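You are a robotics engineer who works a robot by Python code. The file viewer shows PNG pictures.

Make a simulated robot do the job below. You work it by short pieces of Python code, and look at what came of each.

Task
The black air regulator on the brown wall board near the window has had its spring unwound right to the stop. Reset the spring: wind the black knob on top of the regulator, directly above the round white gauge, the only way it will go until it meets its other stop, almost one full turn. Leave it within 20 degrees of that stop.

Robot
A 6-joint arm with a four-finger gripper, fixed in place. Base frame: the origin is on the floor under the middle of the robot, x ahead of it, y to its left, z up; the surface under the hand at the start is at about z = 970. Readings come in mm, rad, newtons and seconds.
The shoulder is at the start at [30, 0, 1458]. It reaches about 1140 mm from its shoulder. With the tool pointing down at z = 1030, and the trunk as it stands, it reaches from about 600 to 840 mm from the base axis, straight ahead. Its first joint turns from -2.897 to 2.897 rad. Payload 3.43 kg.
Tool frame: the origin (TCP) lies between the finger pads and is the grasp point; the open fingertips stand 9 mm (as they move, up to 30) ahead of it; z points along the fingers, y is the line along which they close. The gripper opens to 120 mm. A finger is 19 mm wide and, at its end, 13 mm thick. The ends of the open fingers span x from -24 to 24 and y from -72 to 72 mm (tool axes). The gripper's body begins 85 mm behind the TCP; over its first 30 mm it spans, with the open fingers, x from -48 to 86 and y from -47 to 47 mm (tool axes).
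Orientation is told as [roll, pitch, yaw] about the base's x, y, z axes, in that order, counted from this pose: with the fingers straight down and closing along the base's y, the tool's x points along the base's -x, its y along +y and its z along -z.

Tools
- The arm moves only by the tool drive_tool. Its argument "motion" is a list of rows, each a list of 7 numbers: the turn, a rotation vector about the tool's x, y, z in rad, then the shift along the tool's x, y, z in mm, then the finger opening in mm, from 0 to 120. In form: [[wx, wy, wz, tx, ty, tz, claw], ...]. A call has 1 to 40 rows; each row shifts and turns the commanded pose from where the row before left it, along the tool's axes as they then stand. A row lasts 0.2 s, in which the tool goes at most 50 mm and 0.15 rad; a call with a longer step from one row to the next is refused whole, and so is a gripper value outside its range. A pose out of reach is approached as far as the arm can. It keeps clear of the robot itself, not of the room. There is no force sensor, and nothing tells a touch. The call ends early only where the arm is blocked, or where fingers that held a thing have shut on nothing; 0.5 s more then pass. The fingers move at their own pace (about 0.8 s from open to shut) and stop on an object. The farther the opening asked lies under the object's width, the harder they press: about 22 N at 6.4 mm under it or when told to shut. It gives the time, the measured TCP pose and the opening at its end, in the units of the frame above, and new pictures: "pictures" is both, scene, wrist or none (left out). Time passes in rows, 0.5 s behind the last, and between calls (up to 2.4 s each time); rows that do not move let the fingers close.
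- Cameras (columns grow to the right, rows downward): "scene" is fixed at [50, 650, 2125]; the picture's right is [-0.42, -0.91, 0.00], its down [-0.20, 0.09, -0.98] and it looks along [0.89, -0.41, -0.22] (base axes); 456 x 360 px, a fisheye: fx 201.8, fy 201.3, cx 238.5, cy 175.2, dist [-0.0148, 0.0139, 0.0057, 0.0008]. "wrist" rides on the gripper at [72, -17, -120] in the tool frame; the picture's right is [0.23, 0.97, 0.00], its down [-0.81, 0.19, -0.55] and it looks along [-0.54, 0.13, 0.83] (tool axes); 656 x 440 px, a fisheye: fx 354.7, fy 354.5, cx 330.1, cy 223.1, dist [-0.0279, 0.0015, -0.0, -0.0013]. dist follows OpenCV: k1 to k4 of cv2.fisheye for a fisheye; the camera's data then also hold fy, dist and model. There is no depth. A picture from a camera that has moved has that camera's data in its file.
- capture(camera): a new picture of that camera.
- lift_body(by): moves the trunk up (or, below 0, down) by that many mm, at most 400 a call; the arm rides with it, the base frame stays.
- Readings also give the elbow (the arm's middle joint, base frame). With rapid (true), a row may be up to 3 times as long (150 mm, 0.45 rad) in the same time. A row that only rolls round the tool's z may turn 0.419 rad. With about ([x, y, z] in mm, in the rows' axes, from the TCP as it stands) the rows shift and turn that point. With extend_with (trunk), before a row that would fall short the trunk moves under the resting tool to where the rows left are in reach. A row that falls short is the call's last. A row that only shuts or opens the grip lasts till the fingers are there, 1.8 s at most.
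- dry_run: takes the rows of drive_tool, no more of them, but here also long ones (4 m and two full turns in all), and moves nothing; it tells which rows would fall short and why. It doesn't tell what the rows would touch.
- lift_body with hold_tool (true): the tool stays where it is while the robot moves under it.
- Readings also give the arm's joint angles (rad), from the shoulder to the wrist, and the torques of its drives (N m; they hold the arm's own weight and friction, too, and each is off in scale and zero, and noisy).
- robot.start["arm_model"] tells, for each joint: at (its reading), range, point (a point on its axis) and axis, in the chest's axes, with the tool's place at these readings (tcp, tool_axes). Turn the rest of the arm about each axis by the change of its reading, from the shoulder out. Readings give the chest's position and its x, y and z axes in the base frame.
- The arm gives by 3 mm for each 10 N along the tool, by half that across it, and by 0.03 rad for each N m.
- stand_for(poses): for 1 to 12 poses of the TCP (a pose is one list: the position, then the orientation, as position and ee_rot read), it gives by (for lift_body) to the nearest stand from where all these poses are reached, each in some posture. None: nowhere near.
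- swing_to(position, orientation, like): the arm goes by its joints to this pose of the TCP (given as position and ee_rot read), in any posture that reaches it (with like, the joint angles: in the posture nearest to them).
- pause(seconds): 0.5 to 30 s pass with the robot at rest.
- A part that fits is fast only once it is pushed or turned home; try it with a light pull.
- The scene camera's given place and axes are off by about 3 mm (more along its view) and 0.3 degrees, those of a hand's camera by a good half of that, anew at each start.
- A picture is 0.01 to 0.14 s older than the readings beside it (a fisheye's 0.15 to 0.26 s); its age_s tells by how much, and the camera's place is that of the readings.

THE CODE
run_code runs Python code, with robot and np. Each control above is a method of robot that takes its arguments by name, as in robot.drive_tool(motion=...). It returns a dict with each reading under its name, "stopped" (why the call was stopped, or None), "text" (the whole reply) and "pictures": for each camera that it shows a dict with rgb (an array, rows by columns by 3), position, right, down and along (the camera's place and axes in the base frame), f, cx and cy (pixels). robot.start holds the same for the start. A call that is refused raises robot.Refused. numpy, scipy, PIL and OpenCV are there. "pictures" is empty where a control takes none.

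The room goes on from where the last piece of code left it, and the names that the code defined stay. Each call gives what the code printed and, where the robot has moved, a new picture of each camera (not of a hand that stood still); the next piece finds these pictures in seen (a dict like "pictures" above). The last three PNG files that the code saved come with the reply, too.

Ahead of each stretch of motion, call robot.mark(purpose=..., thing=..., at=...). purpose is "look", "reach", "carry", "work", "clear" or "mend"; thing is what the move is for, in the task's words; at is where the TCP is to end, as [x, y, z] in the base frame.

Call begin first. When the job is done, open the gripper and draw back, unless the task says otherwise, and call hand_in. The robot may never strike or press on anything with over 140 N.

Request:
begin()

```text
The code runs in /workdir/runs/start0.
t: 0.0
position: [393.0, -79.8, 1637.0]
ee_rot: [-0.001, 0.002, 0.0]
width: 119.5
joint angles: [0.22, -0.278, 0.0, 1.511, 0.0, 1.571, -0.22]
joint torques: [0.18, -9.25, 0.11, -16.42, -0.15, 0.09, -0.09]
elbow: [-79.4, 24.6, 1858.3]
trunk travel left (down, up): [-445.0, 95.0]
chest position: [2.1, 0.0, 1457.4]
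chest axes: [[1.0, 0.0002, -0.0012], [-0.0002, 1.0, -0.0004], [0.0012, 0.0004, 1.0]]
at 0 s; pictures: scene, wrist
```

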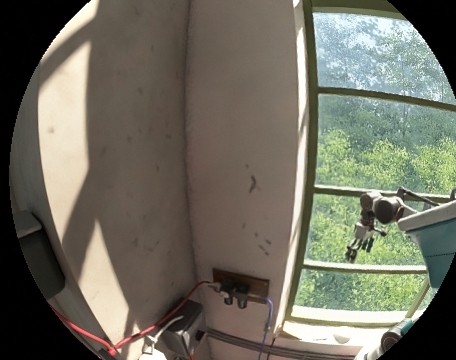

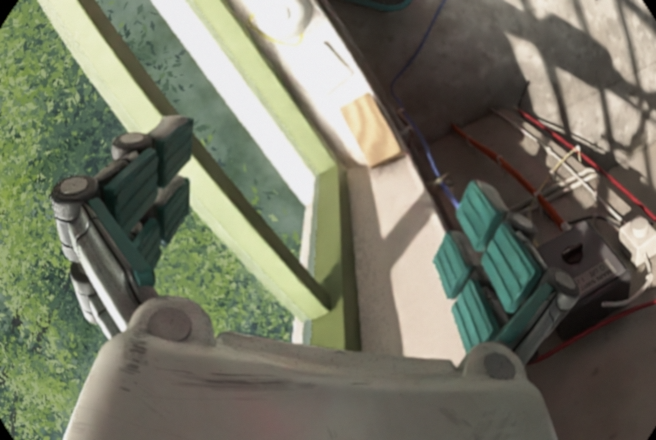

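```python
import cv2, json
from PIL import Image
s=robot.start
for k,v in s.items():
    if k!='pictures': print(k,':',v)
for k,v in s['pictures'].items():
    print(k,{a:b for a,b in v.items() if a!='rgb'})
im=s['pictures']['scene']['rgb']
Image.fromarray(im[240:340,180:300]).resize((1200,1000),Image.BICUBIC).save('a.png')
Image.fromarray(im).resize((1368,1080),Image.BICUBIC).save('b.png')
```

```text
stopped : None
text : t: 0.0
position: [393.0, -79.8, 1637.0]
ee_rot: [-0.001, 0.002, 0.0]
width: 119.5
joint angles: [0.22, -0.278, 0.0, 1.511, 0.0, 1.571, -0.22]
joint torques: [0.18, -9.25, 0.11, -16.42, -0.15, 0.09, -0.09]
elbow: [-79.4, 24.6, 1858.3]
trunk travel left (down, up): [-445.0, 95.0]
chest position: [2.1, 0.0, 1457.4]
chest axes: [[1.0, 0.0002, -0.0012], [-0.0002, 1.0, -0.0004], [0.0012, 0.0004, 1.0]]
t : 0.0
position : [393.0, -79.8, 1637.0]
ee_rot : [-0.001, 0.002, 0.0]
width : 119.5
joint angles : [0.22, -0.278, 0.0, 1.511, 0.0, 1.571, -0.22]
joint torques : [0.18, -9.25, 0.11, -16.42, -0.15, 0.09, -0.09]
elbow : [-79.4, 24.6, 1858.3]
trunk travel left (down, up) : [-445.0, 95.0]
chest position : [2.1, 0.0, 1457.4]
chest axes : [[1.0, 0.0002, -0.0012], [-0.0002, 1.0, -0.0004], [0.0012, 0.0004, 1.0]]
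arm_model : {'at': [0.22009, -0.27698, 0.0, 1.51198, 0.0, 1.57045, -0.22026], 'range': [[-2.86234, 2.86234], [-0.90757, 1.46608], [0.0, 0.0], [0.48869, 2.9147], [-2.86234, 2.86234], [-2.00713, 2.00713], [-3.00197, 3.00197]], 'point': [[28.4, -0.5, -174.2], [28.2, -0.6, 0.8], [-5.2, 6.8, 120.8], [-83.3, 24.1, 400.8], [290.8, -59.6, 423.8], [388.3, -81.4, 423.9], [388.4, -81.4, 358.9]], 'axis': [[0.0012, 0.0004, -1.0], [0.0, 0.0, 0.0], [0.0, 0.0, 0.0], [0.0, 0.0, 0.0], [0.9759, -0.2183, 0.0011], [0.2183, 0.9759, 0.0007], [0.0015, 0.0003, -1.0]], 'slides': [False, False, False, False, False, False, False], 'tcp': [388.7, -81.4, 180.9], 'tool_axes': [[-1.0, -0.0002, -0.0015], [-0.0002, 1.0, 0.0003], [0.0015, 0.0003, -1.0]]}
scene {'position': array([  50.,  650., 2125.]), 'right': array([-0.4184, -0.9083,  0.    ]), 'down': array([-0.1968,  0.0907, -0.9762]), 'along': array([ 0.8867, -0.4085, -0.2167]), 'f': 201.8, 'cx': 238.5, 'cy': 175.2, 'fy': 201.3, 'dist': array([-0.0148,  0.0139,  0.0057,  0.0008]), 'model': 'fisheye', 'age_s': 0.196}
wrist {'position': array([ 322.4,  -96.4, 1756. ]), 'right': array([-0.2297,  0.9733, -0.0023]), 'down': array([0.8115, 0.1927, 0.5518]), 'along': array([ 0.5374,  0.1249, -0.834 ]), 'f': 354.7, 'cx': 330.1, 'cy': 223.1, 'fy': 354.5, 'dist': array([-0.0279,  0.0015, -0.    , -0.0013]), 'model': 'fisheye', 'age_s': 0.236}
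at 0 s; pictures: a.png, b.png
```

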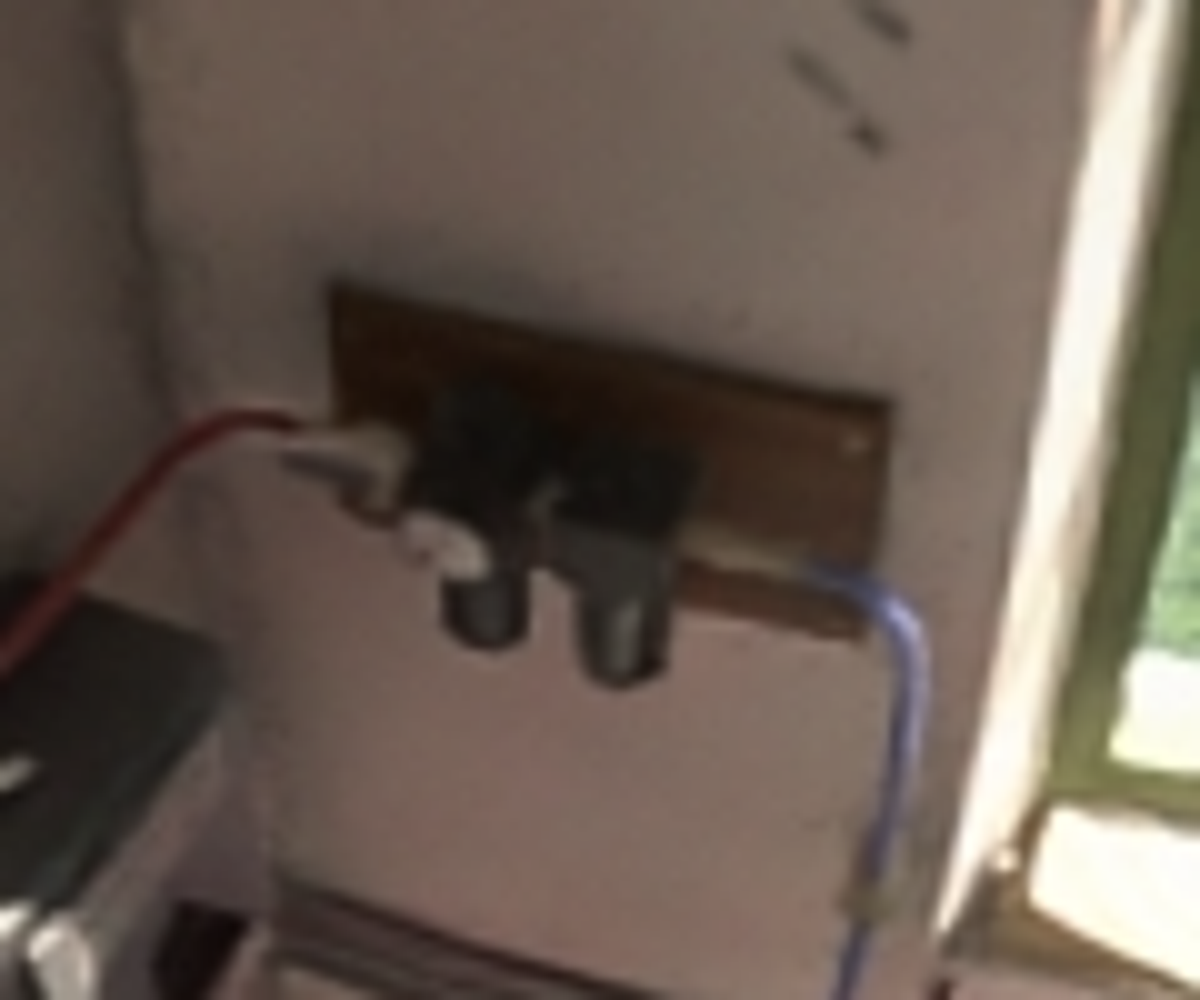

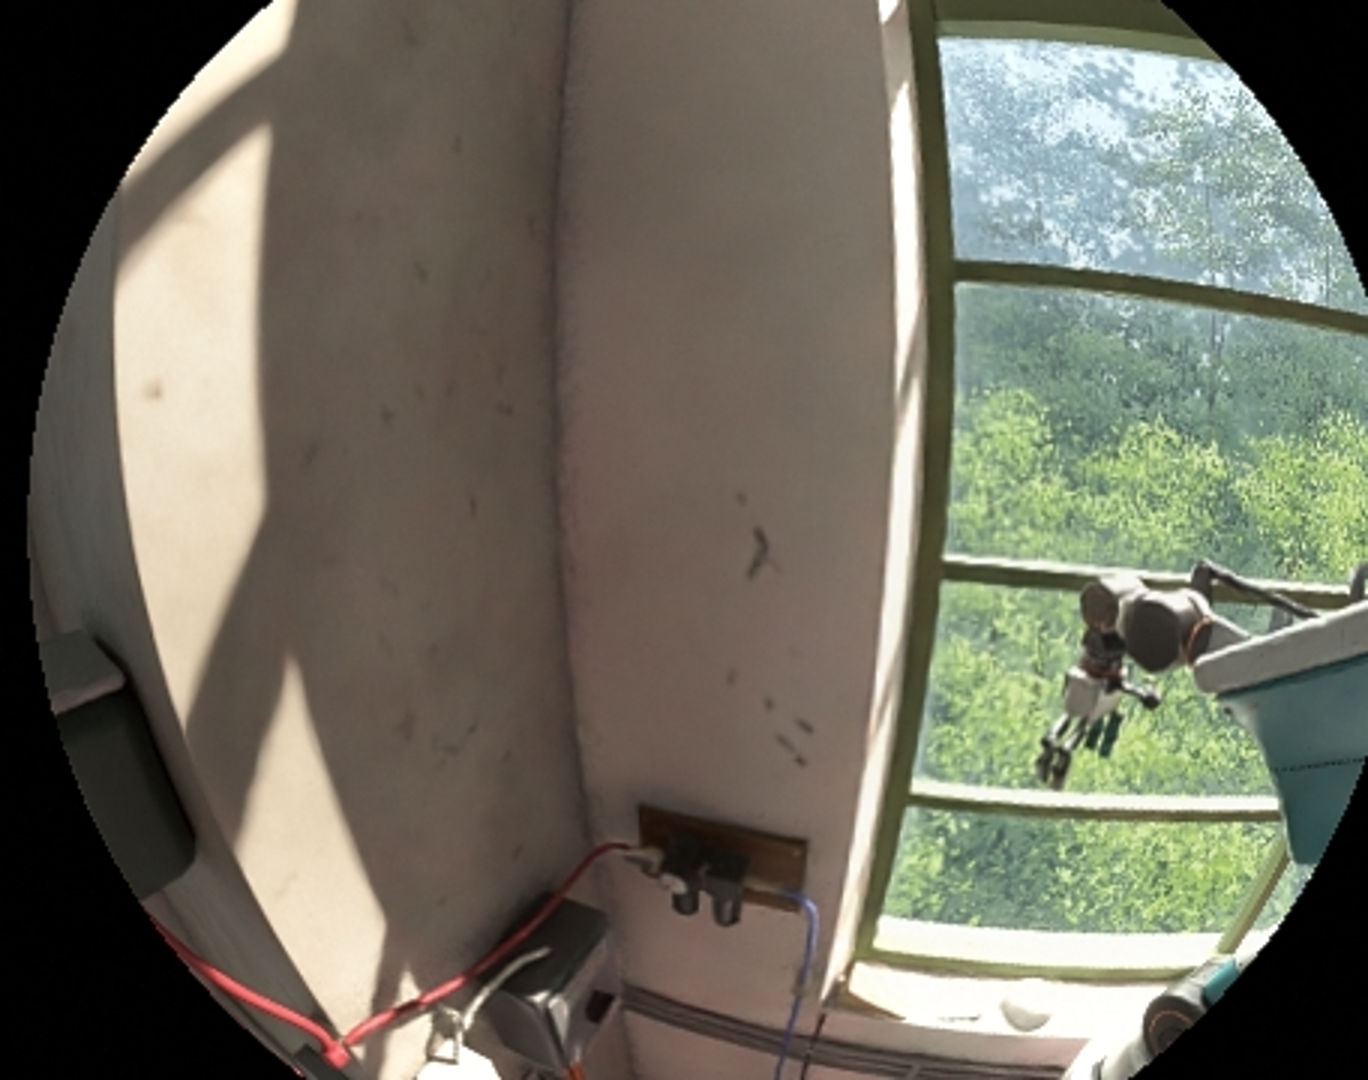

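```python
from scipy.spatial.transform import Rotation as Rot
def K(p): return np.array([[p['f'],0,p['cx']],[0,p['fy'],p['cy']],[0,0,1.]])
def Rc(p): return np.array([p['right'],p['down'],p['along']]).T
def ray(p,u,v):
    x=(u-p['cx'])/p['f']; y=(v-p['cy'])/p['fy']; td=np.hypot(x,y); k=p['dist']; t=td
    for _ in range(30):
        f=t*(1+k[0]*t**2+k[1]*t**4+k[2]*t**6+k[3]*t**8)-td
        t-=f/(1+3*k[0]*t**2+5*k[1]*t**4+7*k[2]*t**6+9*k[3]*t**8)
    d=np.array([np.sin(t)*x/max(td,1e-9),np.sin(t)*y/max(td,1e-9),np.cos(t)])
    d=Rc(p)@d
    return d/np.linalg.norm(d)
def proj(p,P):
    P=np.atleast_2d(P).astype(float); c=(P-p['position'])@Rc(p); r=np.hypot(c[:,0],c[:,1]); t=np.arctan2(r,c[:,2]); k=p['dist']
    td=t*(1+k[0]*t**2+k[1]*t**4+k[2]*t**6+k[3]*t**8)
    return np.c_[p['cx']+p['f']*td*c[:,0]/np.maximum(r,1e-9),p['cy']+p['fy']*td*c[:,1]/np.maximum(r,1e-9)]
def tri(obs):
    A=np.zeros((3,3));b=np.zeros(3)
    for p,u,v in obs:
        d=ray(p,u,v);M=np.eye(3)-np.outer(d,d);A+=M;b+=M@p['position']
    P=np.linalg.solve(A,b)
    return P,[np.round(proj(p,P)[0]-[u,v],1) for p,u,v in obs]
def avg(cam,n=8):
    ps=[robot.capture(camera=cam)['pictures'][cam] for _ in range(n)]
    p=dict(ps[-1]); p['rgb']=np.mean([q['rgb'].astype(float) for q in ps],0); return p
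def crop(p,u0,v0,u1,v1,sc,name,gamma=1.0,gain=1.0,pts=None,step=10):
    im=np.clip(p['rgb'][v0:v1,u0:u1].astype(float)/255*gain,0,1)**gamma*255
    im=cv2.resize(im.astype(np.float32),None,fx=sc,fy=sc,interpolation=cv2.INTER_CUBIC).clip(0,255).astype(np.uint8).copy()
    for u in range((u0//step+1)*step,u1,step):
        x=int((u-u0+.5)*sc); cv2.line(im,(x,0),(x,8),(255,255,0),1); cv2.putText(im,str(u),(x-12,20),0,0.4,(255,255,0),1)
    for v in range((v0//step+1)*step,v1,step):
        y=int((v-v0+.5)*sc); cv2.line(im,(0,y),(8,y),(255,255,0),1); cv2.putText(im,str(v),(10,y+4),0,0.4,(255,255,0),1)
    if pts is not None:
        for u,v in pts: cv2.circle(im,(int((u-u0+.5)*sc),int((v-v0+.5)*sc)),1,(0,255,0),-1)
    Image.fromarray(im).save(name)
S0=avg('scene',16); W0=avg('wrist',8)
crop(S0,195,255,285,325,13,'a.png',0.6,1.5,step=5)
crop(W0,300,0,656,400,3,'b.png',0.7,1,step=20)
crop(S0,130,240,380,360,5,'c.png',0.8,1,step=10)
print(ray(S0,228,280))
print(robot.capture(camera='scene')['text'])
```

```text
[ 0.69013658 -0.26307135 -0.67416983]
taken
at 0 s; pictures: a.png, b.png, c.png
```

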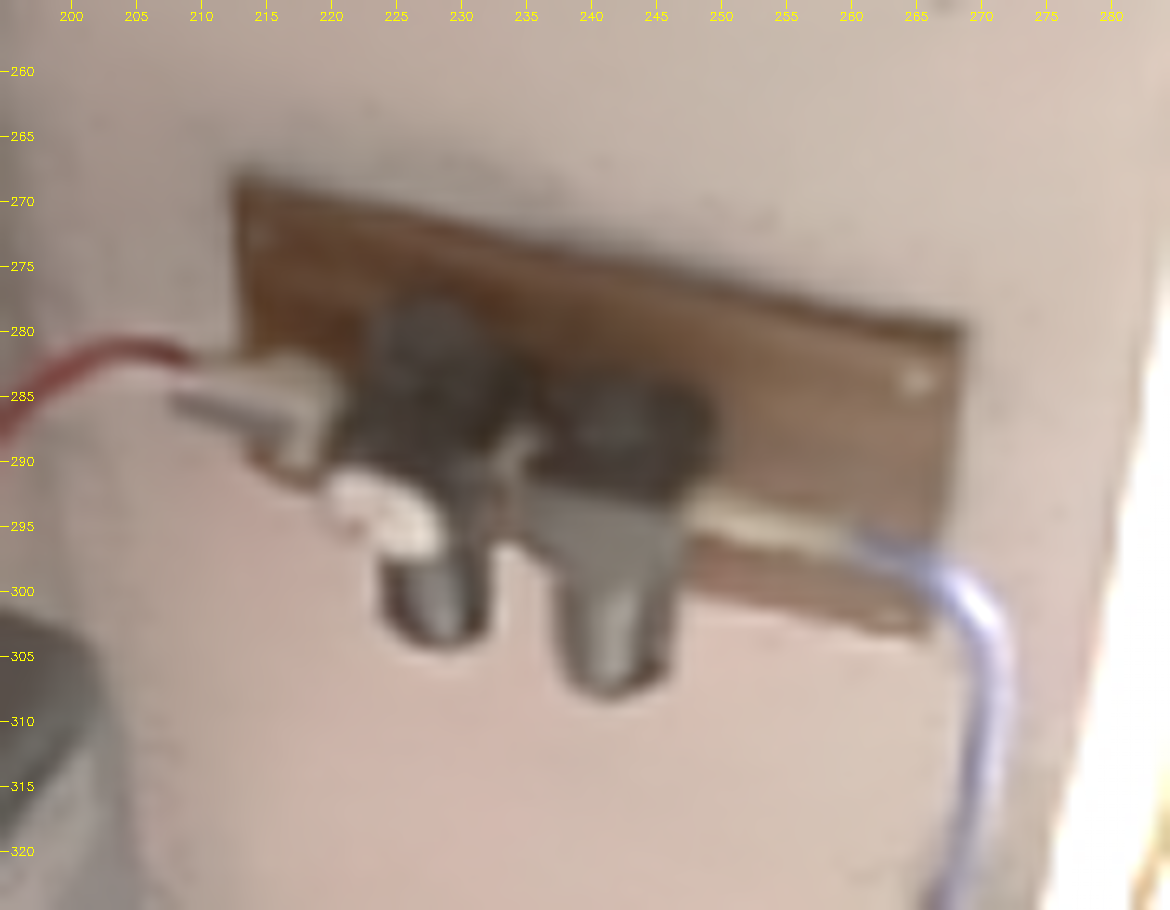

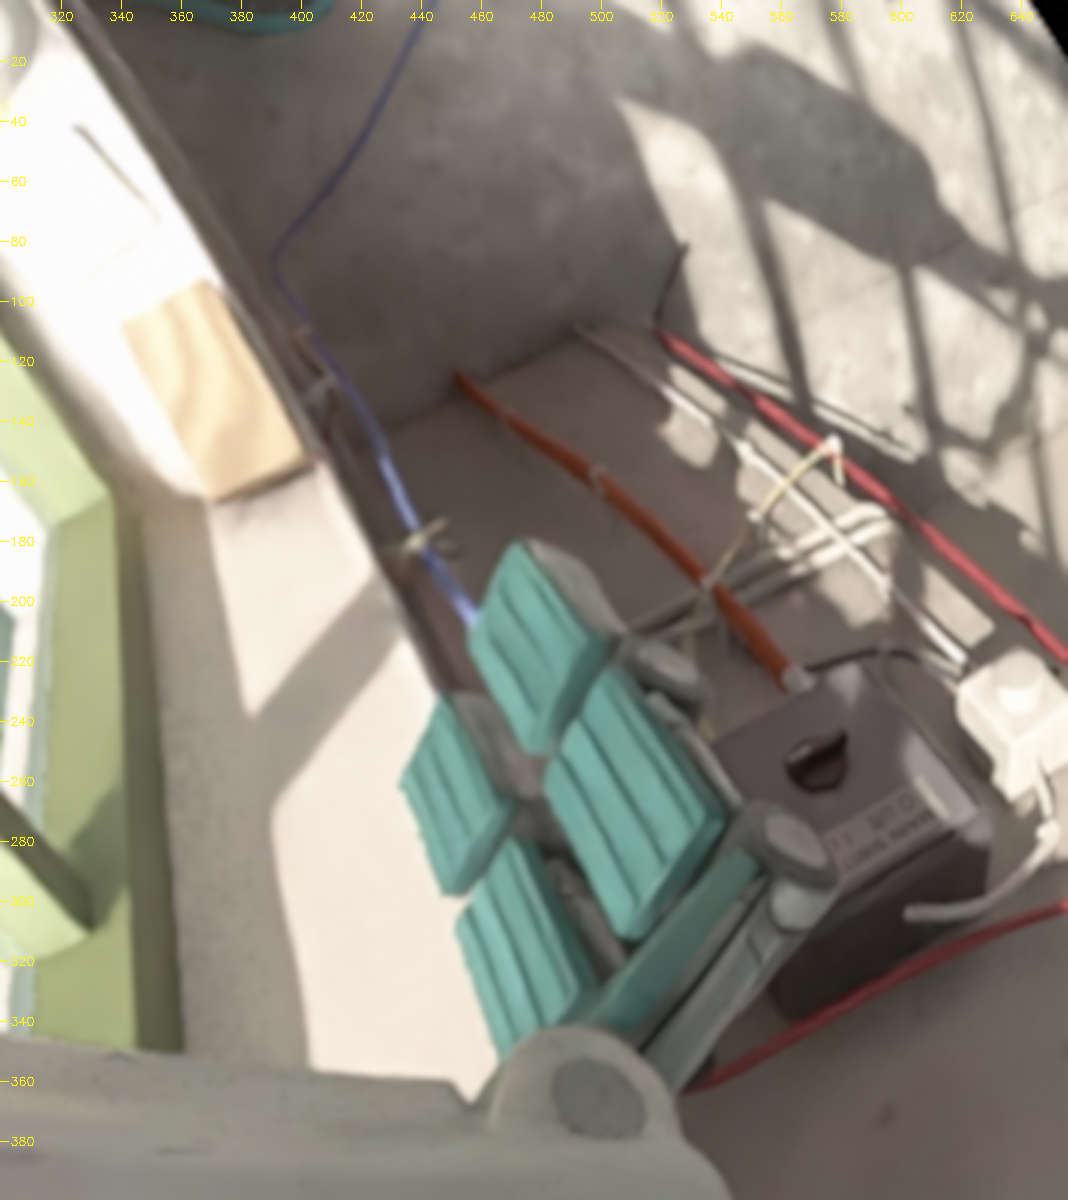

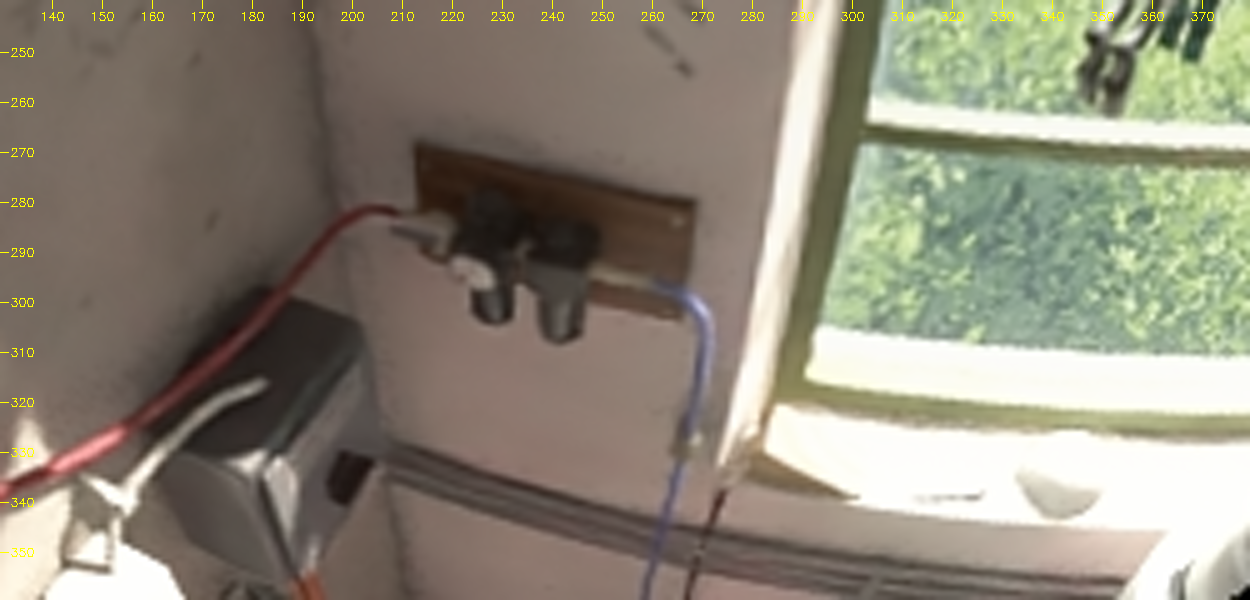

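```python
for n,a,b in [('clip',(268,328.5),(439,180)),('cable',(182.5,316),(602,304)),('sill',(274,338),(404,153)),('bar',(302,264),(330,309)),('frame',(285,320),(339,169)),('switch',(200,335),(572,252)),('bowl',(341,336),(282,15))]:
    print(n,tri([(S0,*a),(W0,*b)]))
def atz(p,u,v,z):
    d=ray(p,u,v); return p['position']+d*(z-p['position'][2])/d[2]
for z in (1300,1350,1400):
    a=atz(S0,212.5,268,z);b=atz(S0,269,279.5,z);print(z,a,b,np.degrees(np.arctan2(*(a-b)[1::-1])),np.linalg.norm(a-b),atz(S0,227.5,280.5,z))
a=atz(W0,404,153,970);b=atz(W0,322,8,970);print(a,b,np.degrees(np.arctan2(*(a-b)[1::-1])))
```

```text
clip (array([ 597.59684547,  211.39420282, 1084.49434411]), [array([0.6, 0.9]), array([-0.2,  3. ])])
cable (array([ 672.61263008,  639.6096822 , 1339.73461482]), [array([0.4, 1.3]), array([-0.4,  2.7])])
sill (array([598.79741177, 157.31439684, 939.08223492]), [array([-0.2, -0.2]), array([ 0.1, -0.8])])
bar (array([ 672.70055094,  -16.75444172, 1437.2676839 ]), [array([0.4, 1.5]), array([-1.5,  6.3])])
frame (array([687.30648438,  10.93113582, 935.47459395]), [array([0.1, 0.2]), array([-0. ,  0.6])])
switch (array([ 633.23394255,  583.86507988, 1201.33972783]), [array([0.5, 1.2]), array([-0.4,  2.6])])
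bowl (array([ 344.14703327, -199.42935051,  950.00811093]), [array([1. , 0.4]), array([0.6, 3. ])])
1300 [1039.28263528  374.50474684 1300.        ] [ 793.03660435  111.66696419 1300.        ] 46.86668864506102 360.1677494449082 [ 891.49538602  332.45152393 1300.        ]
1350 [ 979.32611193  391.20142885 1350.        ] [ 748.00408287  144.29320878 1350.        ] 46.86668864506102 338.3394009937018 [ 840.49566566  351.69688612 1350.        ]
1400 [ 919.36958858  407.89811086 1400.        ] [ 702.9715614   176.91945337 1400.        ] 46.866688645061 316.5110525424953 [ 789.49594529  370.9422483  1400.        ]
[590.18038305 148.18008859 970.        ] [ 304.67795744 -119.85773062  970.        ] 43.192875020181305
at 0 s; pictures: none, as the robot has not moved
```

```python
R0=np.diag([-1.,1,-1])
def Rof(e): return Rot.from_euler('xyz',e).as_matrix()@R0
def eof(R): return Rot.from_matrix(R@R0.T).as_euler('xyz')
P=np.array(s['position']); R=Rof(s['ee_rot'])
pts=[P+R@np.array([0,0,-z]) for z in range(0,300,10)]+[P+R@np.array([x,0,-120]) for x in range(-50,100,10)]+[P+R@np.array([x,0,-243]) for x in range(-50,100,10)]
crop(S0,330,175,456,275,10,'a.png',0.8,1,pts=proj(S0,np.array(pts)),step=10)
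crop(S0,330,175,456,360,6,'b.png',0.8,1,step=10)
```

```text
at 0 s; pictures: a.png, b.png
```

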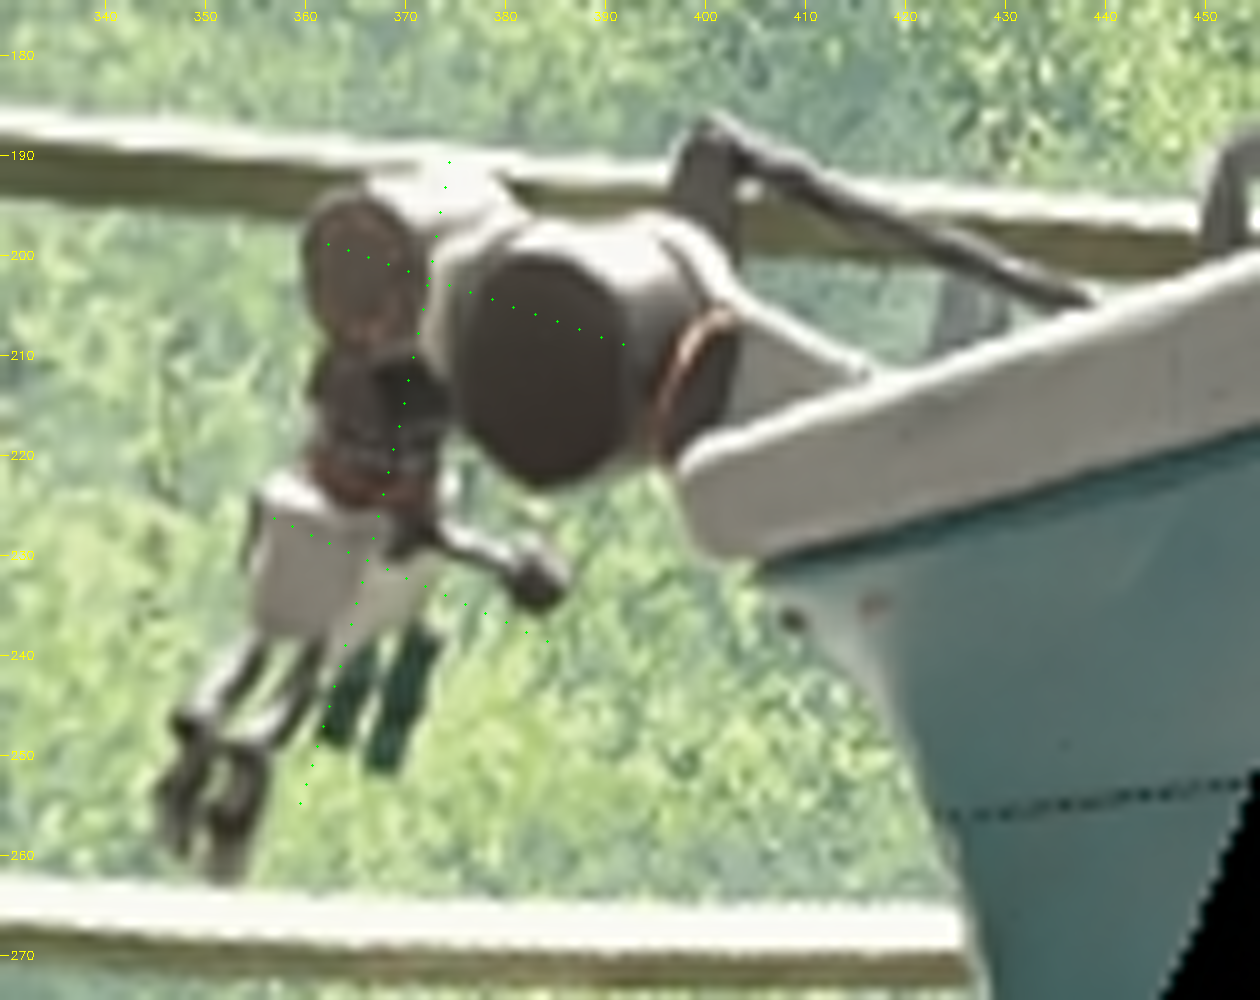

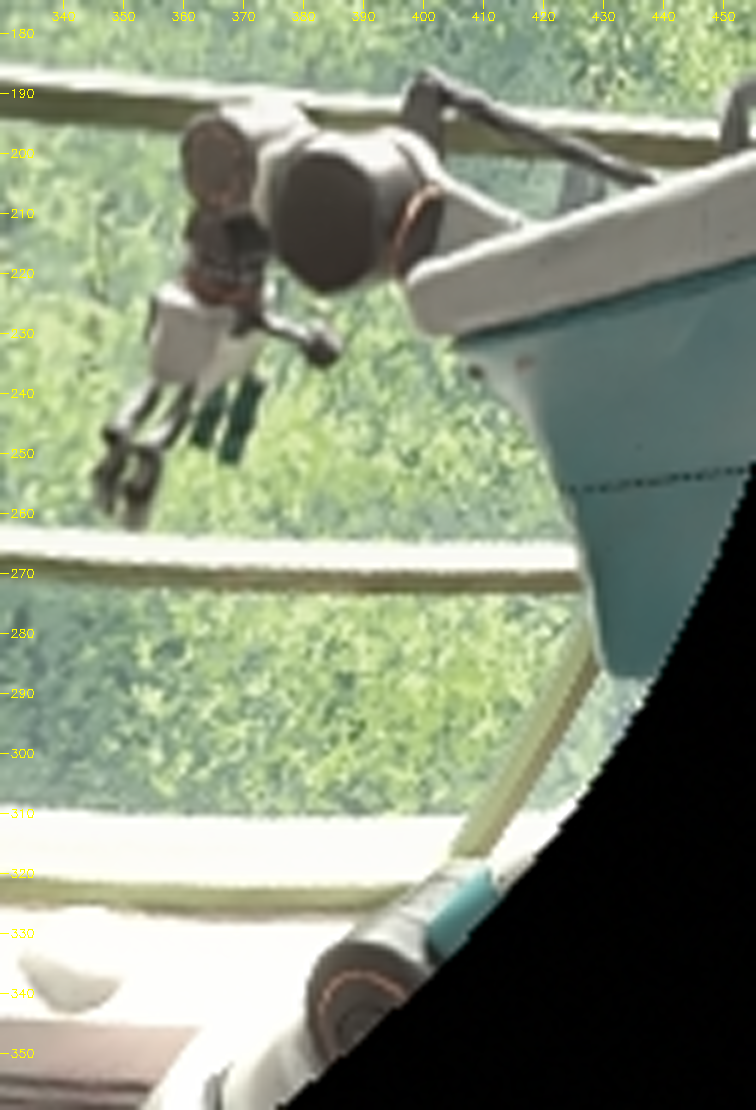

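```python
am=s['arm_model']; C=np.array(s['chest position'])
J=np.array(am['point'])+C
pts=np.vstack([np.linspace(J[i],J[i+1],30) for i in range(6)])
crop(S0,370,170,456,330,7,'a.png',0.7,1,pts=proj(S0,pts),step=10)
crop(S0,390,180,456,295,10,'b.png',1.0,1,step=10)
crop(W0,0,0,656,440,2,'c.png',0.8,1,step=40)
```

```text
at 0 s; pictures: a.png, b.png, c.png
```

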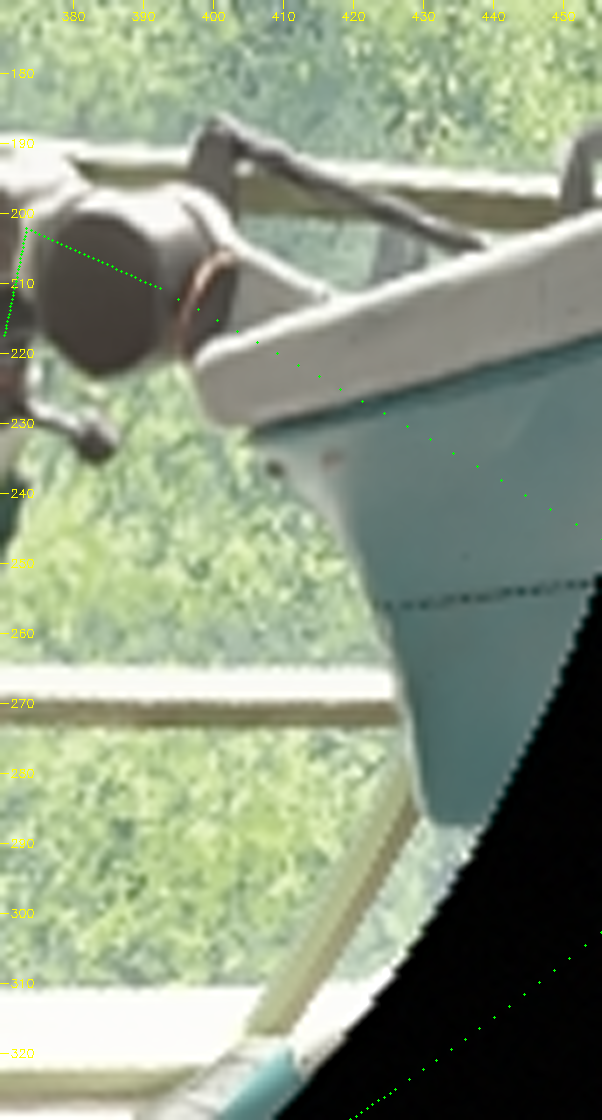

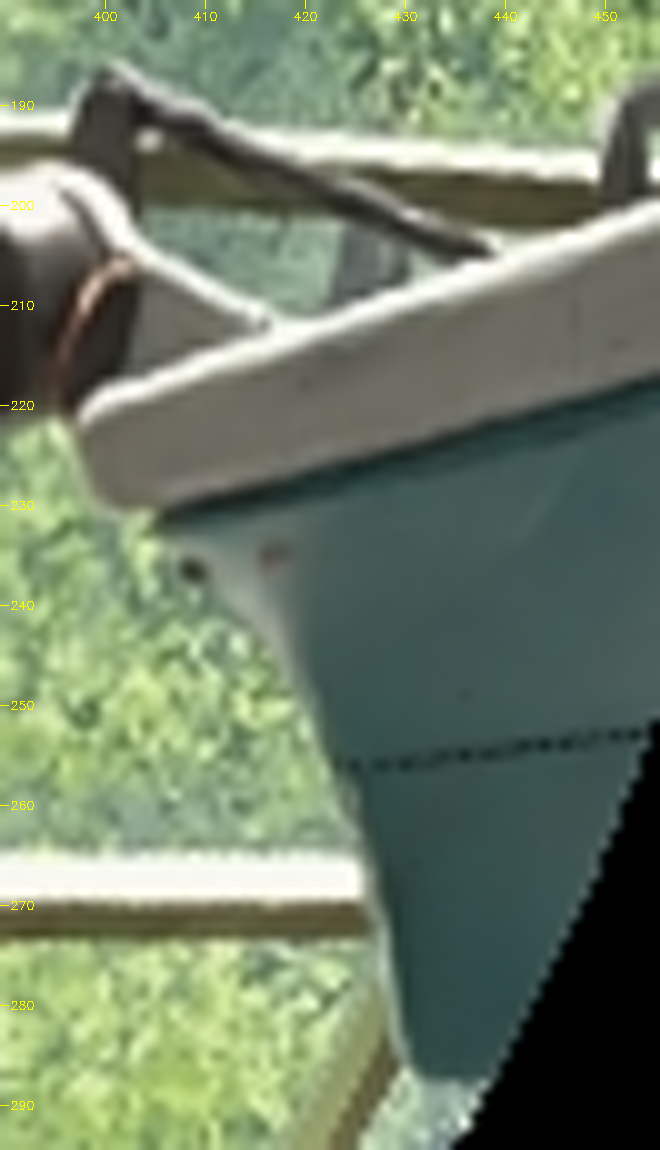

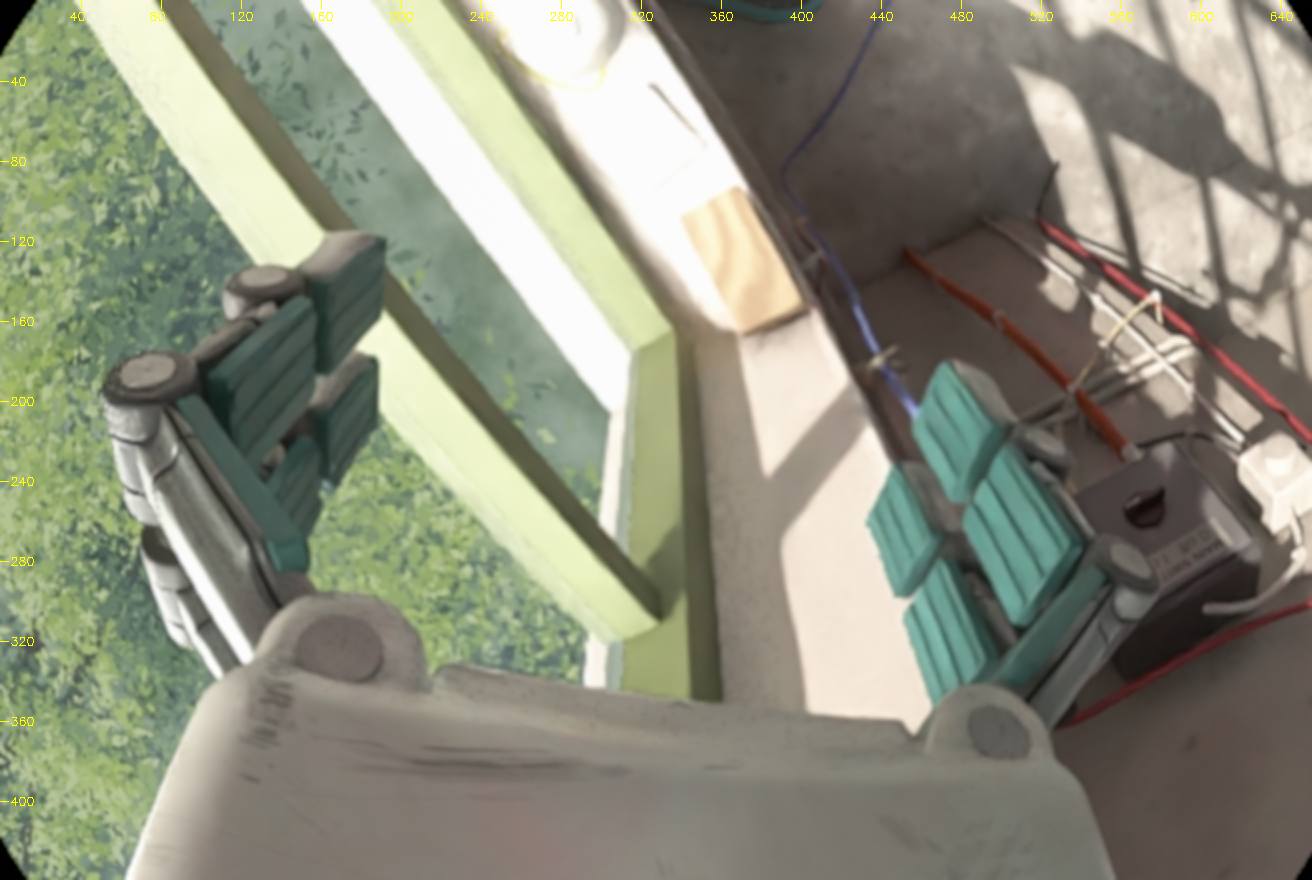

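```python
T_=np.array([1,1,0])/2**.5; N_=np.array([-1,1,0])/2**.5; Z_=np.array([0,0,1.])
def Ryt(yaw,tilt): return Rof([0,-np.radians(tilt),np.radians(yaw)])
cmd=[np.array(s['position']),Rof(s['ee_rot'])]
def rows_of(poses,start=None):
    P,R=start or cmd; out=[]
    for p,r,w in poses:
        out.append([*Rot.from_matrix(R.T@r).as_rotvec(),*(R.T@(p-P)),w]); P,R=p,r
    return [[float(x) for x in r] for r in out]
def ease(n,a=0.25):
    t=(np.arange(n)+.5)/n; v=np.minimum(1,np.minimum(t,1-t)/a); return np.cumsum(v)/v.sum()
log=[]
def go(poses,pictures='none'):
    global cmd
    kw={} if pictures=='none' else {'pictures':pictures}
    r=robot.drive_tool(motion=rows_of(poses),**kw); log.append(r); print(r['text'])
    cmd=[poses[-1][0],poses[-1][1]]
    if r['stopped']: cmd=[np.array(r['position']),Rof(r['ee_rot'])]
    print('err',np.round(np.array(r['position'])-poses[-1][0],1),np.round(np.degrees(Rot.from_matrix(Rof(r['ee_rot'])@poses[-1][1].T).as_rotvec()),2))
    return r
A=cmd[0];B=np.array([400,260,1620.]);Cc=np.array([600,400,1560.])
path1=[((1-u)**2*A+2*u*(1-u)*B+u*u*Cc,Ryt(-12*u,22*u),119.5) for u in ease(18)]
print(np.abs(np.array(rows_of(path1))).max(0))
print(robot.dry_run(motion=rows_of(path1))['text'])
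print(Ryt(-12,22))
def atn(p,u,v,n):
    d=ray(p,u,v); return p['position']+d*(n-p['position']@N_)/(d@N_)
def tnz(P): return np.round([P@T_,P@N_,P[2]],1)
print(tnz(atn(S0,196,275,-312)))
print(robot.stand_for(poses=[[745,388,1440,*eof(Ryt(y,20))] for y in (25,0,-45,-90,-115)])['text'])
```

```text
[4.85232815e-03 2.83252719e-02 1.54188235e-02 1.68651368e+01
 4.53237718e+01 1.34788194e+01 1.19500000e+02]
would fall short: row 13, 14, 15, 16, 17, 18 (row 13: the arm would meet the robot's body; short by 37.0 mm and 0.035 rad; another posture of the arm reaches the last pose; with extend_with the robot looks for a place from which the rows are in reach)
[[-0.90692266  0.20791169  0.36642054]
 [ 0.19277236  0.9781476  -0.07788509]
 [-0.37460659  0.         -0.92718385]]
[1021.6 -312.  1354.9]
by: None
at 0 s; pictures: scene, wrist
```

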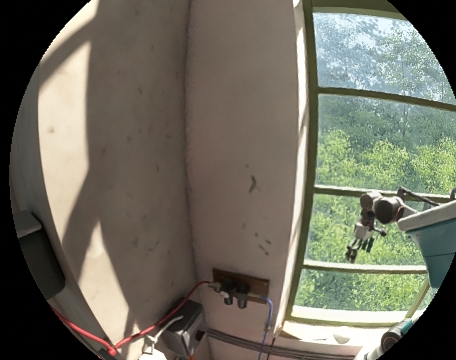

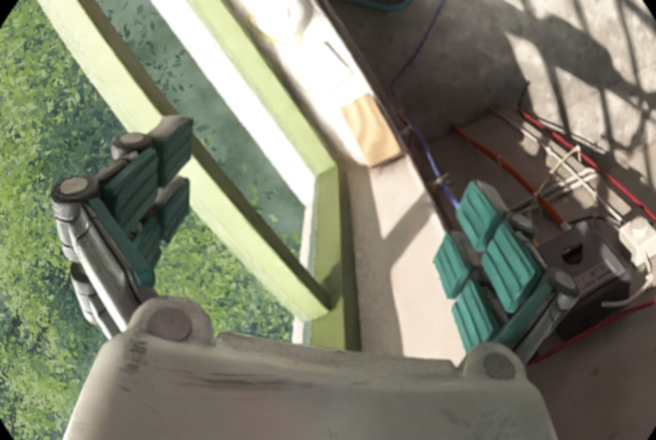

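```python
Kb=np.array([745,388,1440.])
for tilt in (0,10,20,35,60,90):
    o=[]
    for y in (40,25,0,-25,-45,-60,-75,-90):
        r=robot.stand_for(poses=[[*map(float,Kb),*map(float,eof(Ryt(y,tilt)))]]); o.append((y,r.get('by')))
    print(tilt,o)
for B,Cc,yy,tt in [([450,200,1560],[620,390,1540],-12,25),([450,200,1560],[640,380,1540],0,25),([430,220,1500],[620,400,1520],-12,35),([450,200,1620],[650,390,1560],-12,20)]:
    B=np.array(B);Cc=np.array(Cc)
    pa=[((1-u)**2*A+2*u*(1-u)*B+u*u*Cc,Ryt(yy*u,tt*u),119.5) for u in ease(18)]
    print(Cc,robot.dry_run(motion=rows_of(pa)))
```

```text
0 [(40, 0.0), (25, 0.0), (0, 0.0), (-25, 0.0), (-45, 0.0), (-60, 0.0), (-75, 0.0), (-90, 0.0)]
10 [(40, 0.0), (25, 0.0), (0, 0.0), (-25, 0.0), (-45, 0.0), (-60, 0.0), (-75, 0.0), (-90, None)]
20 [(40, 0.0), (25, 0.0), (0, 0.0), (-25, 0.0), (-45, 0.0), (-60, 0.0), (-75, None), (-90, None)]
35 [(40, 0.0), (25, 0.0), (0, 0.0), (-25, 0.0), (-45, 0.0), (-60, 0.0), (-75, None), (-90, None)]
60 [(40, 0.0), (25, 0.0), (0, 0.0), (-25, 0.0), (-45, 0.0), (-60, 0.0), (-75, None), (-90, None)]
solution.py:74: UserWarning: Gimbal lock detected. Setting third angle to zero since it is not possible to uniquely determine all angles.
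90 [(40, 0.0), (25, 0.0), (0, 0.0), (-25, 0.0), (-45, 0.0), (-60, 0.0), (-75, None), (-90, None)]
[ 620  390 1540] {'stopped': None, 'text': "would fall short: row 12, 13, 14, 15, 16, 17, 18 (row 12: the arm would meet the robot's body; short by 6.0 mm and 0.0 rad; another posture of the arm reaches the last pose; with extend_with the robot looks for a place from which the rows are in reach)", 'would fall short': "row 12, 13, 14, 15, 16, 17, 18 (row 12: the arm would meet the robot's body; short by 6.0 mm and 0.0 rad; another posture of the arm reaches the last pose; with extend_with the robot looks for a place from which the rows are in reach)", 'pictures': {}}
[ 640  380 1540] {'stopped': None, 'text': "would fall short: row 13, 14, 15, 16, 17, 18 (row 13: the arm would meet the robot's body; short by 39.0 mm and 0.035 rad; another posture of the arm reaches the last pose; with extend_with the robot looks for a place from which the rows are in reach)", 'would fall short': "row 13, 14, 15, 16, 17, 18 (row 13: the arm would meet the robot's body; short by 39.0 mm and 0.035 rad; another posture of the arm reaches the last pose; with extend_with the robot looks for a place from which the rows are in reach)", 'pictures': {}}
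[ 620  400 1520] {'stopped': None, 'text': "would fall short: row 12, 13, 14, 15, 16, 17, 18 (row 12: the arm would meet the robot's body; short by 4.0 mm and 0.0 rad; another posture of the arm reaches the last pose; with extend_with the robot looks for a place from which the rows are in reach)", 'would fall short': "row 12, 13, 14, 15, 16, 17, 18 (row 12: the arm would meet the robot's body; short by 4.0 mm and 0.0 rad; another posture of the arm reaches the last pose; with extend_with the robot looks for a place from which the rows are in reach)", 'pictures': {}}
[ 650  390 1560] {'stopped': None, 'text': "would fall short: row 12, 13, 14, 15, 16, 17, 18 (row 12: the arm would meet the robot's body; short by 22.0 mm and 0.017 rad; another posture of the arm reaches the last pose; with extend_with the robot looks for a place from which the rows are in reach)", 'would fall short': "row 12, 13, 14, 15, 16, 17, 18 (row 12: the arm would meet the robot's body; short by 22.0 mm and 0.017 rad; another posture of the arm reaches the last pose; with extend_with the robot looks for a place from which the rows are in reach)", 'pictures': {}}
at 0 s; pictures: scene, wrist
```

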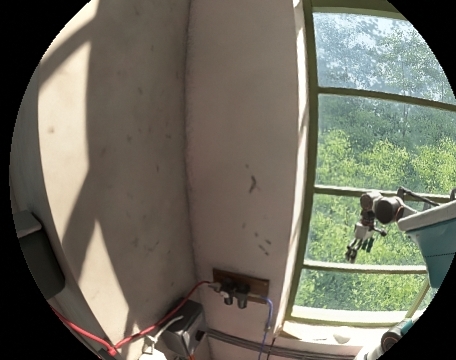

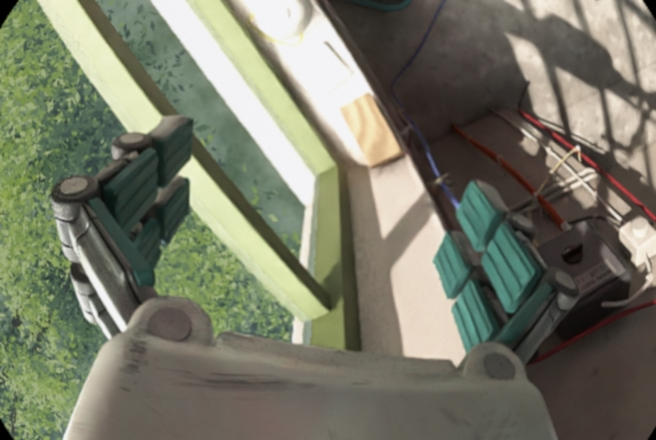

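```python
import re,warnings; warnings.filterwarnings('ignore')
SH=np.array([30.3,-0.6,1458.2])
def wristinfo(p,R,sh=SH):
    w=p-243*R[:,2]; d=w-sh; az=np.arctan2(d[1],d[0]); r=np.hypot(*d[:2]); D=np.linalg.norm(d)
    a=np.arccos(np.clip((416**2+D*D-483.8**2)/(2*416*D),-1,1))+np.arctan2(d[2],r)
    return dict(az=round(np.degrees(az),1),r=round(r),z=round(w[2]),D=round(D),up=round(np.degrees(a),1),w_tn=tnz(w)[:2].round())
def first_fail(pa,start=None):
    t=robot.dry_run(motion=rows_of(pa,start))['text']; m=re.search(r'\(row (\d+): ([^;]*)',t)
    return (int(m.group(1))-1,m.group(2)) if m else (None,t)
for zz in (1800,1700,1600,1500):
  for rr in (500,600,700,750,790):
    if np.hypot(rr,zz-1458)>850: continue
    pa=[]
    for az in np.arange(0,60,2.):
        R=Ryt(az,20); w=np.array([30+rr*np.cos(np.radians(az)),rr*np.sin(np.radians(az)),zz]); pa.append((w+243*R[:,2],R,119.5))
    i,t=first_fail(pa); print(zz,rr,t[:60],None if i is None else wristinfo(*pa[i][:2]))
```

```text
1800 500 the arm would meet the robot's body {'az': np.float64(56.1), 'r': 500, 'z': 1800, 'D': 606, 'up': np.float64(86.9), 'w_tn': array([512.,  74.])}
1800 600 the arm would meet the robot's body {'az': np.float64(46.1), 'r': 600, 'z': 1800, 'D': 691, 'up': np.float64(73.3), 'w_tn': array([621., -11.])}
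1800 700 every row is in reach None
1800 750 every row is in reach None
1700 500 the arm would meet the robot's body {'az': np.float64(30.1), 'r': 500, 'z': 1700, 'D': 555, 'up': np.float64(83.4), 'w_tn': array([ 504., -151.])}
1700 600 the arm would meet the robot's body {'az': np.float64(54.1), 'r': 600, 'z': 1700, 'D': 647, 'up': np.float64(70.3), 'w_tn': array([614.,  73.])}
1700 700 every row is in reach None
1700 750 every row is in reach None
1700 790 every row is in reach None
1600 500 the arm would meet the robot's body {'az': np.float64(44.1), 'r': 500, 'z': 1600, 'D': 520, 'up': np.float64(76.9), 'w_tn': array([521., -30.])}
1600 600 every row is in reach None
1600 700 every row is in reach None
1600 750 every row is in reach None
1600 790 every row is in reach None
1500 500 every row is in reach None
1500 600 every row is in reach None
1500 700 every row is in reach None
1500 750 every row is in reach None
1500 790 every row is in reach None
at 0 s; pictures: scene, wrist
```

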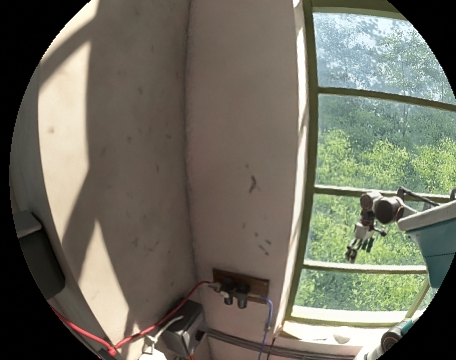

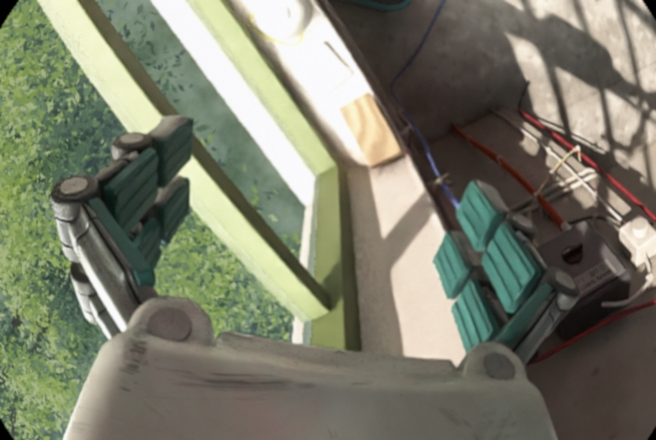

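```python
def bez(ctrl,u):
    c=[np.array(x,float) for x in ctrl]
    while len(c)>1: c=[a*(1-u)+b*u for a,b in zip(c,c[1:])]
    return c[0]
for ctrl,yy,tt in [([A,[400,260,1620],[600,400,1560]],-12,22),([A,[450,200,1560],[620,390,1540]],-12,25),([A,[450,200,1560],[640,380,1540]],0,25),([A,[430,220,1500],[620,400,1520]],-12,35),([A,[450,200,1620],[650,390,1560]],-12,20),
   ([A,[420,170,1480],[650,400,1510]],-12,15),([A,[420,170,1450],[650,400,1500]],-12,10),([A,[420,170,1550],[660,400,1540]],-12,5),([A,[420,170,1400],[630,400,1460]],-12,25),([A,[420,170,1400],[630,400,1460]],-12,45)]:
    pa=[(bez(ctrl,u),Ryt(yy*u,tt*u),119.5) for u in np.linspace(0,1,37)[1:]]
    i,t=first_fail(pa); print(ctrl[1:],yy,tt,robot.dry_run(motion=rows_of(pa))['text'][:200]); print('    ',None if i is None else wristinfo(*pa[i][:2]),'\n     end',wristinfo(*pa[-1][:2]))
```

```text
[[400, 260, 1620], [600, 400, 1560]] -12 22 would fall short: row 27, 28, 29, 30, 31, 32, 33, 34, 35, 36 (row 27: the arm would meet the robot's body; short by 14.0 mm and 0.017 rad; another posture of the arm reaches the last pose; with extend
     {'az': np.float64(38.5), 'r': 528, 'z': 1820, 'D': 641, 'up': np.float64(83.5), 'w_tn': array([546., -82.])} 
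     end {'az': np.float64(41.1), 'r': 638, 'z': 1785, 'D': 717, 'up': np.float64(67.7), 'w_tn': array([658., -65.])}
[[450, 200, 1560], [620, 390, 1540]] -12 25 would fall short: row 26, 27, 28, 29, 30, 31, 32, 33, 34, 35, 36 (row 26: the arm would meet the robot's body; short by 7.0 mm and 0.0 rad; another posture of the arm reaches the last pose; with exten
     {'az': np.float64(34.0), 'r': 518, 'z': 1787, 'D': 613, 'up': np.float64(84.2), 'w_tn': array([ 529., -121.])} 
     end {'az': np.float64(40.1), 'r': 640, 'z': 1760, 'D': 707, 'up': np.float64(67.0), 'w_tn': array([658., -76.])}
[[450, 200, 1560], [640, 380, 1540]] 0 25 would fall short: row 27, 28, 29, 30, 31, 32, 33, 34, 35, 36 (row 27: the arm would meet the robot's body; short by 14.0 mm and 0.017 rad; another posture of the arm reaches the last pose; with extend
     {'az': np.float64(32.6), 'r': 528, 'z': 1784, 'D': 620, 'up': np.float64(82.8), 'w_tn': array([ 537., -135.])} 
     end {'az': np.float64(36.9), 'r': 634, 'z': 1760, 'D': 702, 'up': np.float64(67.8), 'w_tn': array([ 649., -111.])}
[[430, 220, 1500], [620, 400, 1520]] -12 35 would fall short: row 26, 27, 28, 29, 30, 31, 32, 33, 34, 35, 36 (row 26: the arm would meet the robot's body; short by 4.0 mm and 0.0 rad; another posture of the arm reaches the last pose; with exten
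     {'az': np.float64(38.0), 'r': 499, 'z': 1741, 'D': 573, 'up': np.float64(85.4), 'w_tn': array([516., -83.])} 
     end {'az': np.float64(43.5), 'r': 625, 'z': 1719, 'D': 677, 'up': np.float64(67.8), 'w_tn': array([645., -39.])}
[[450, 200, 1620], [650, 390, 1560]] -12 20 would fall short: row 25, 26, 27, 28, 29, 30, 31, 32, 33, 34, 35, 36 (row 25: the arm would meet the robot's body; short by 6.0 mm and 0.0 rad; another posture of the arm reaches the last pose; with e
     {'az': np.float64(31.2), 'r': 530, 'z': 1829, 'D': 646, 'up': np.float64(83.4), 'w_tn': array([ 536., -148.])} 
     end {'az': np.float64(37.1), 'r': 675, 'z': 1788, 'D': 752, 'up': np.float64(62.3), 'w_tn': array([ 690., -114.])}
[[420, 170, 1480], [650, 400, 1510]] -12 15 would fall short: row 25, 26, 27, 28, 29, 30, 31, 32, 33, 34, 35, 36 (row 25: the arm would meet the robot's body; short by 16.0 mm and 0.017 rad; another posture of the arm reaches the last pose; wit
     {'az': np.float64(30.2), 'r': 526, 'z': 1748, 'D': 601, 'up': np.float64(82.0), 'w_tn': array([ 530., -156.])} 
     end {'az': np.float64(36.5), 'r': 695, 'z': 1745, 'D': 752, 'up': np.float64(58.7), 'w_tn': array([ 708., -124.])}
[[420, 170, 1450], [650, 400, 1500]] -12 10 every row is in reach
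     None 
     end {'az': np.float64(35.3), 'r': 709, 'z': 1739, 'D': 762, 'up': np.float64(56.5), 'w_tn': array([ 720., -141.])}
[[420, 170, 1550], [660, 400, 1540]] -12 5 every row is in reach
     None 
     end {'az': np.float64(33.6), 'r': 731, 'z': 1782, 'D': 800, 'up': np.float64(53.5), 'w_tn': array([ 738., -166.])}
[[420, 170, 1400], [630, 400, 1460]] -12 25 would fall short: row 24, 25, 26, 27, 28, 29, 30, 31, 32, 33, 34, 35, 36 (row 24: the arm would meet the robot's body; short by 7.0 mm and 0.0 rad; another posture of the arm reaches the last pose; wi
     {'az': np.float64(31.8), 'r': 484, 'z': 1686, 'D': 534, 'up': np.float64(84.9), 'w_tn': array([ 492., -132.])} 
     end {'az': np.float64(40.2), 'r': 654, 'z': 1680, 'D': 690, 'up': np.float64(62.4), 'w_tn': array([672., -76.])}
[[420, 170, 1400], [630, 400, 1460]] -12 45 would fall short: row 26, 27, 28, 29, 30, 31, 32, 33, 34, 35, 36 (row 26: the arm would meet the robot's body; short by 16.0 mm and 0.017 rad; another posture of the arm reaches the last pose; with ex
     {'az': np.float64(38.3), 'r': 469, 'z': 1655, 'D': 509, 'up': np.float64(84.9), 'w_tn': array([487., -76.])} 
     end {'az': np.float64(45.3), 'r': 614, 'z': 1632, 'D': 638, 'up': np.float64(65.1), 'w_tn': array([635., -18.])}
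at 0 s; pictures: scene, wrist
```

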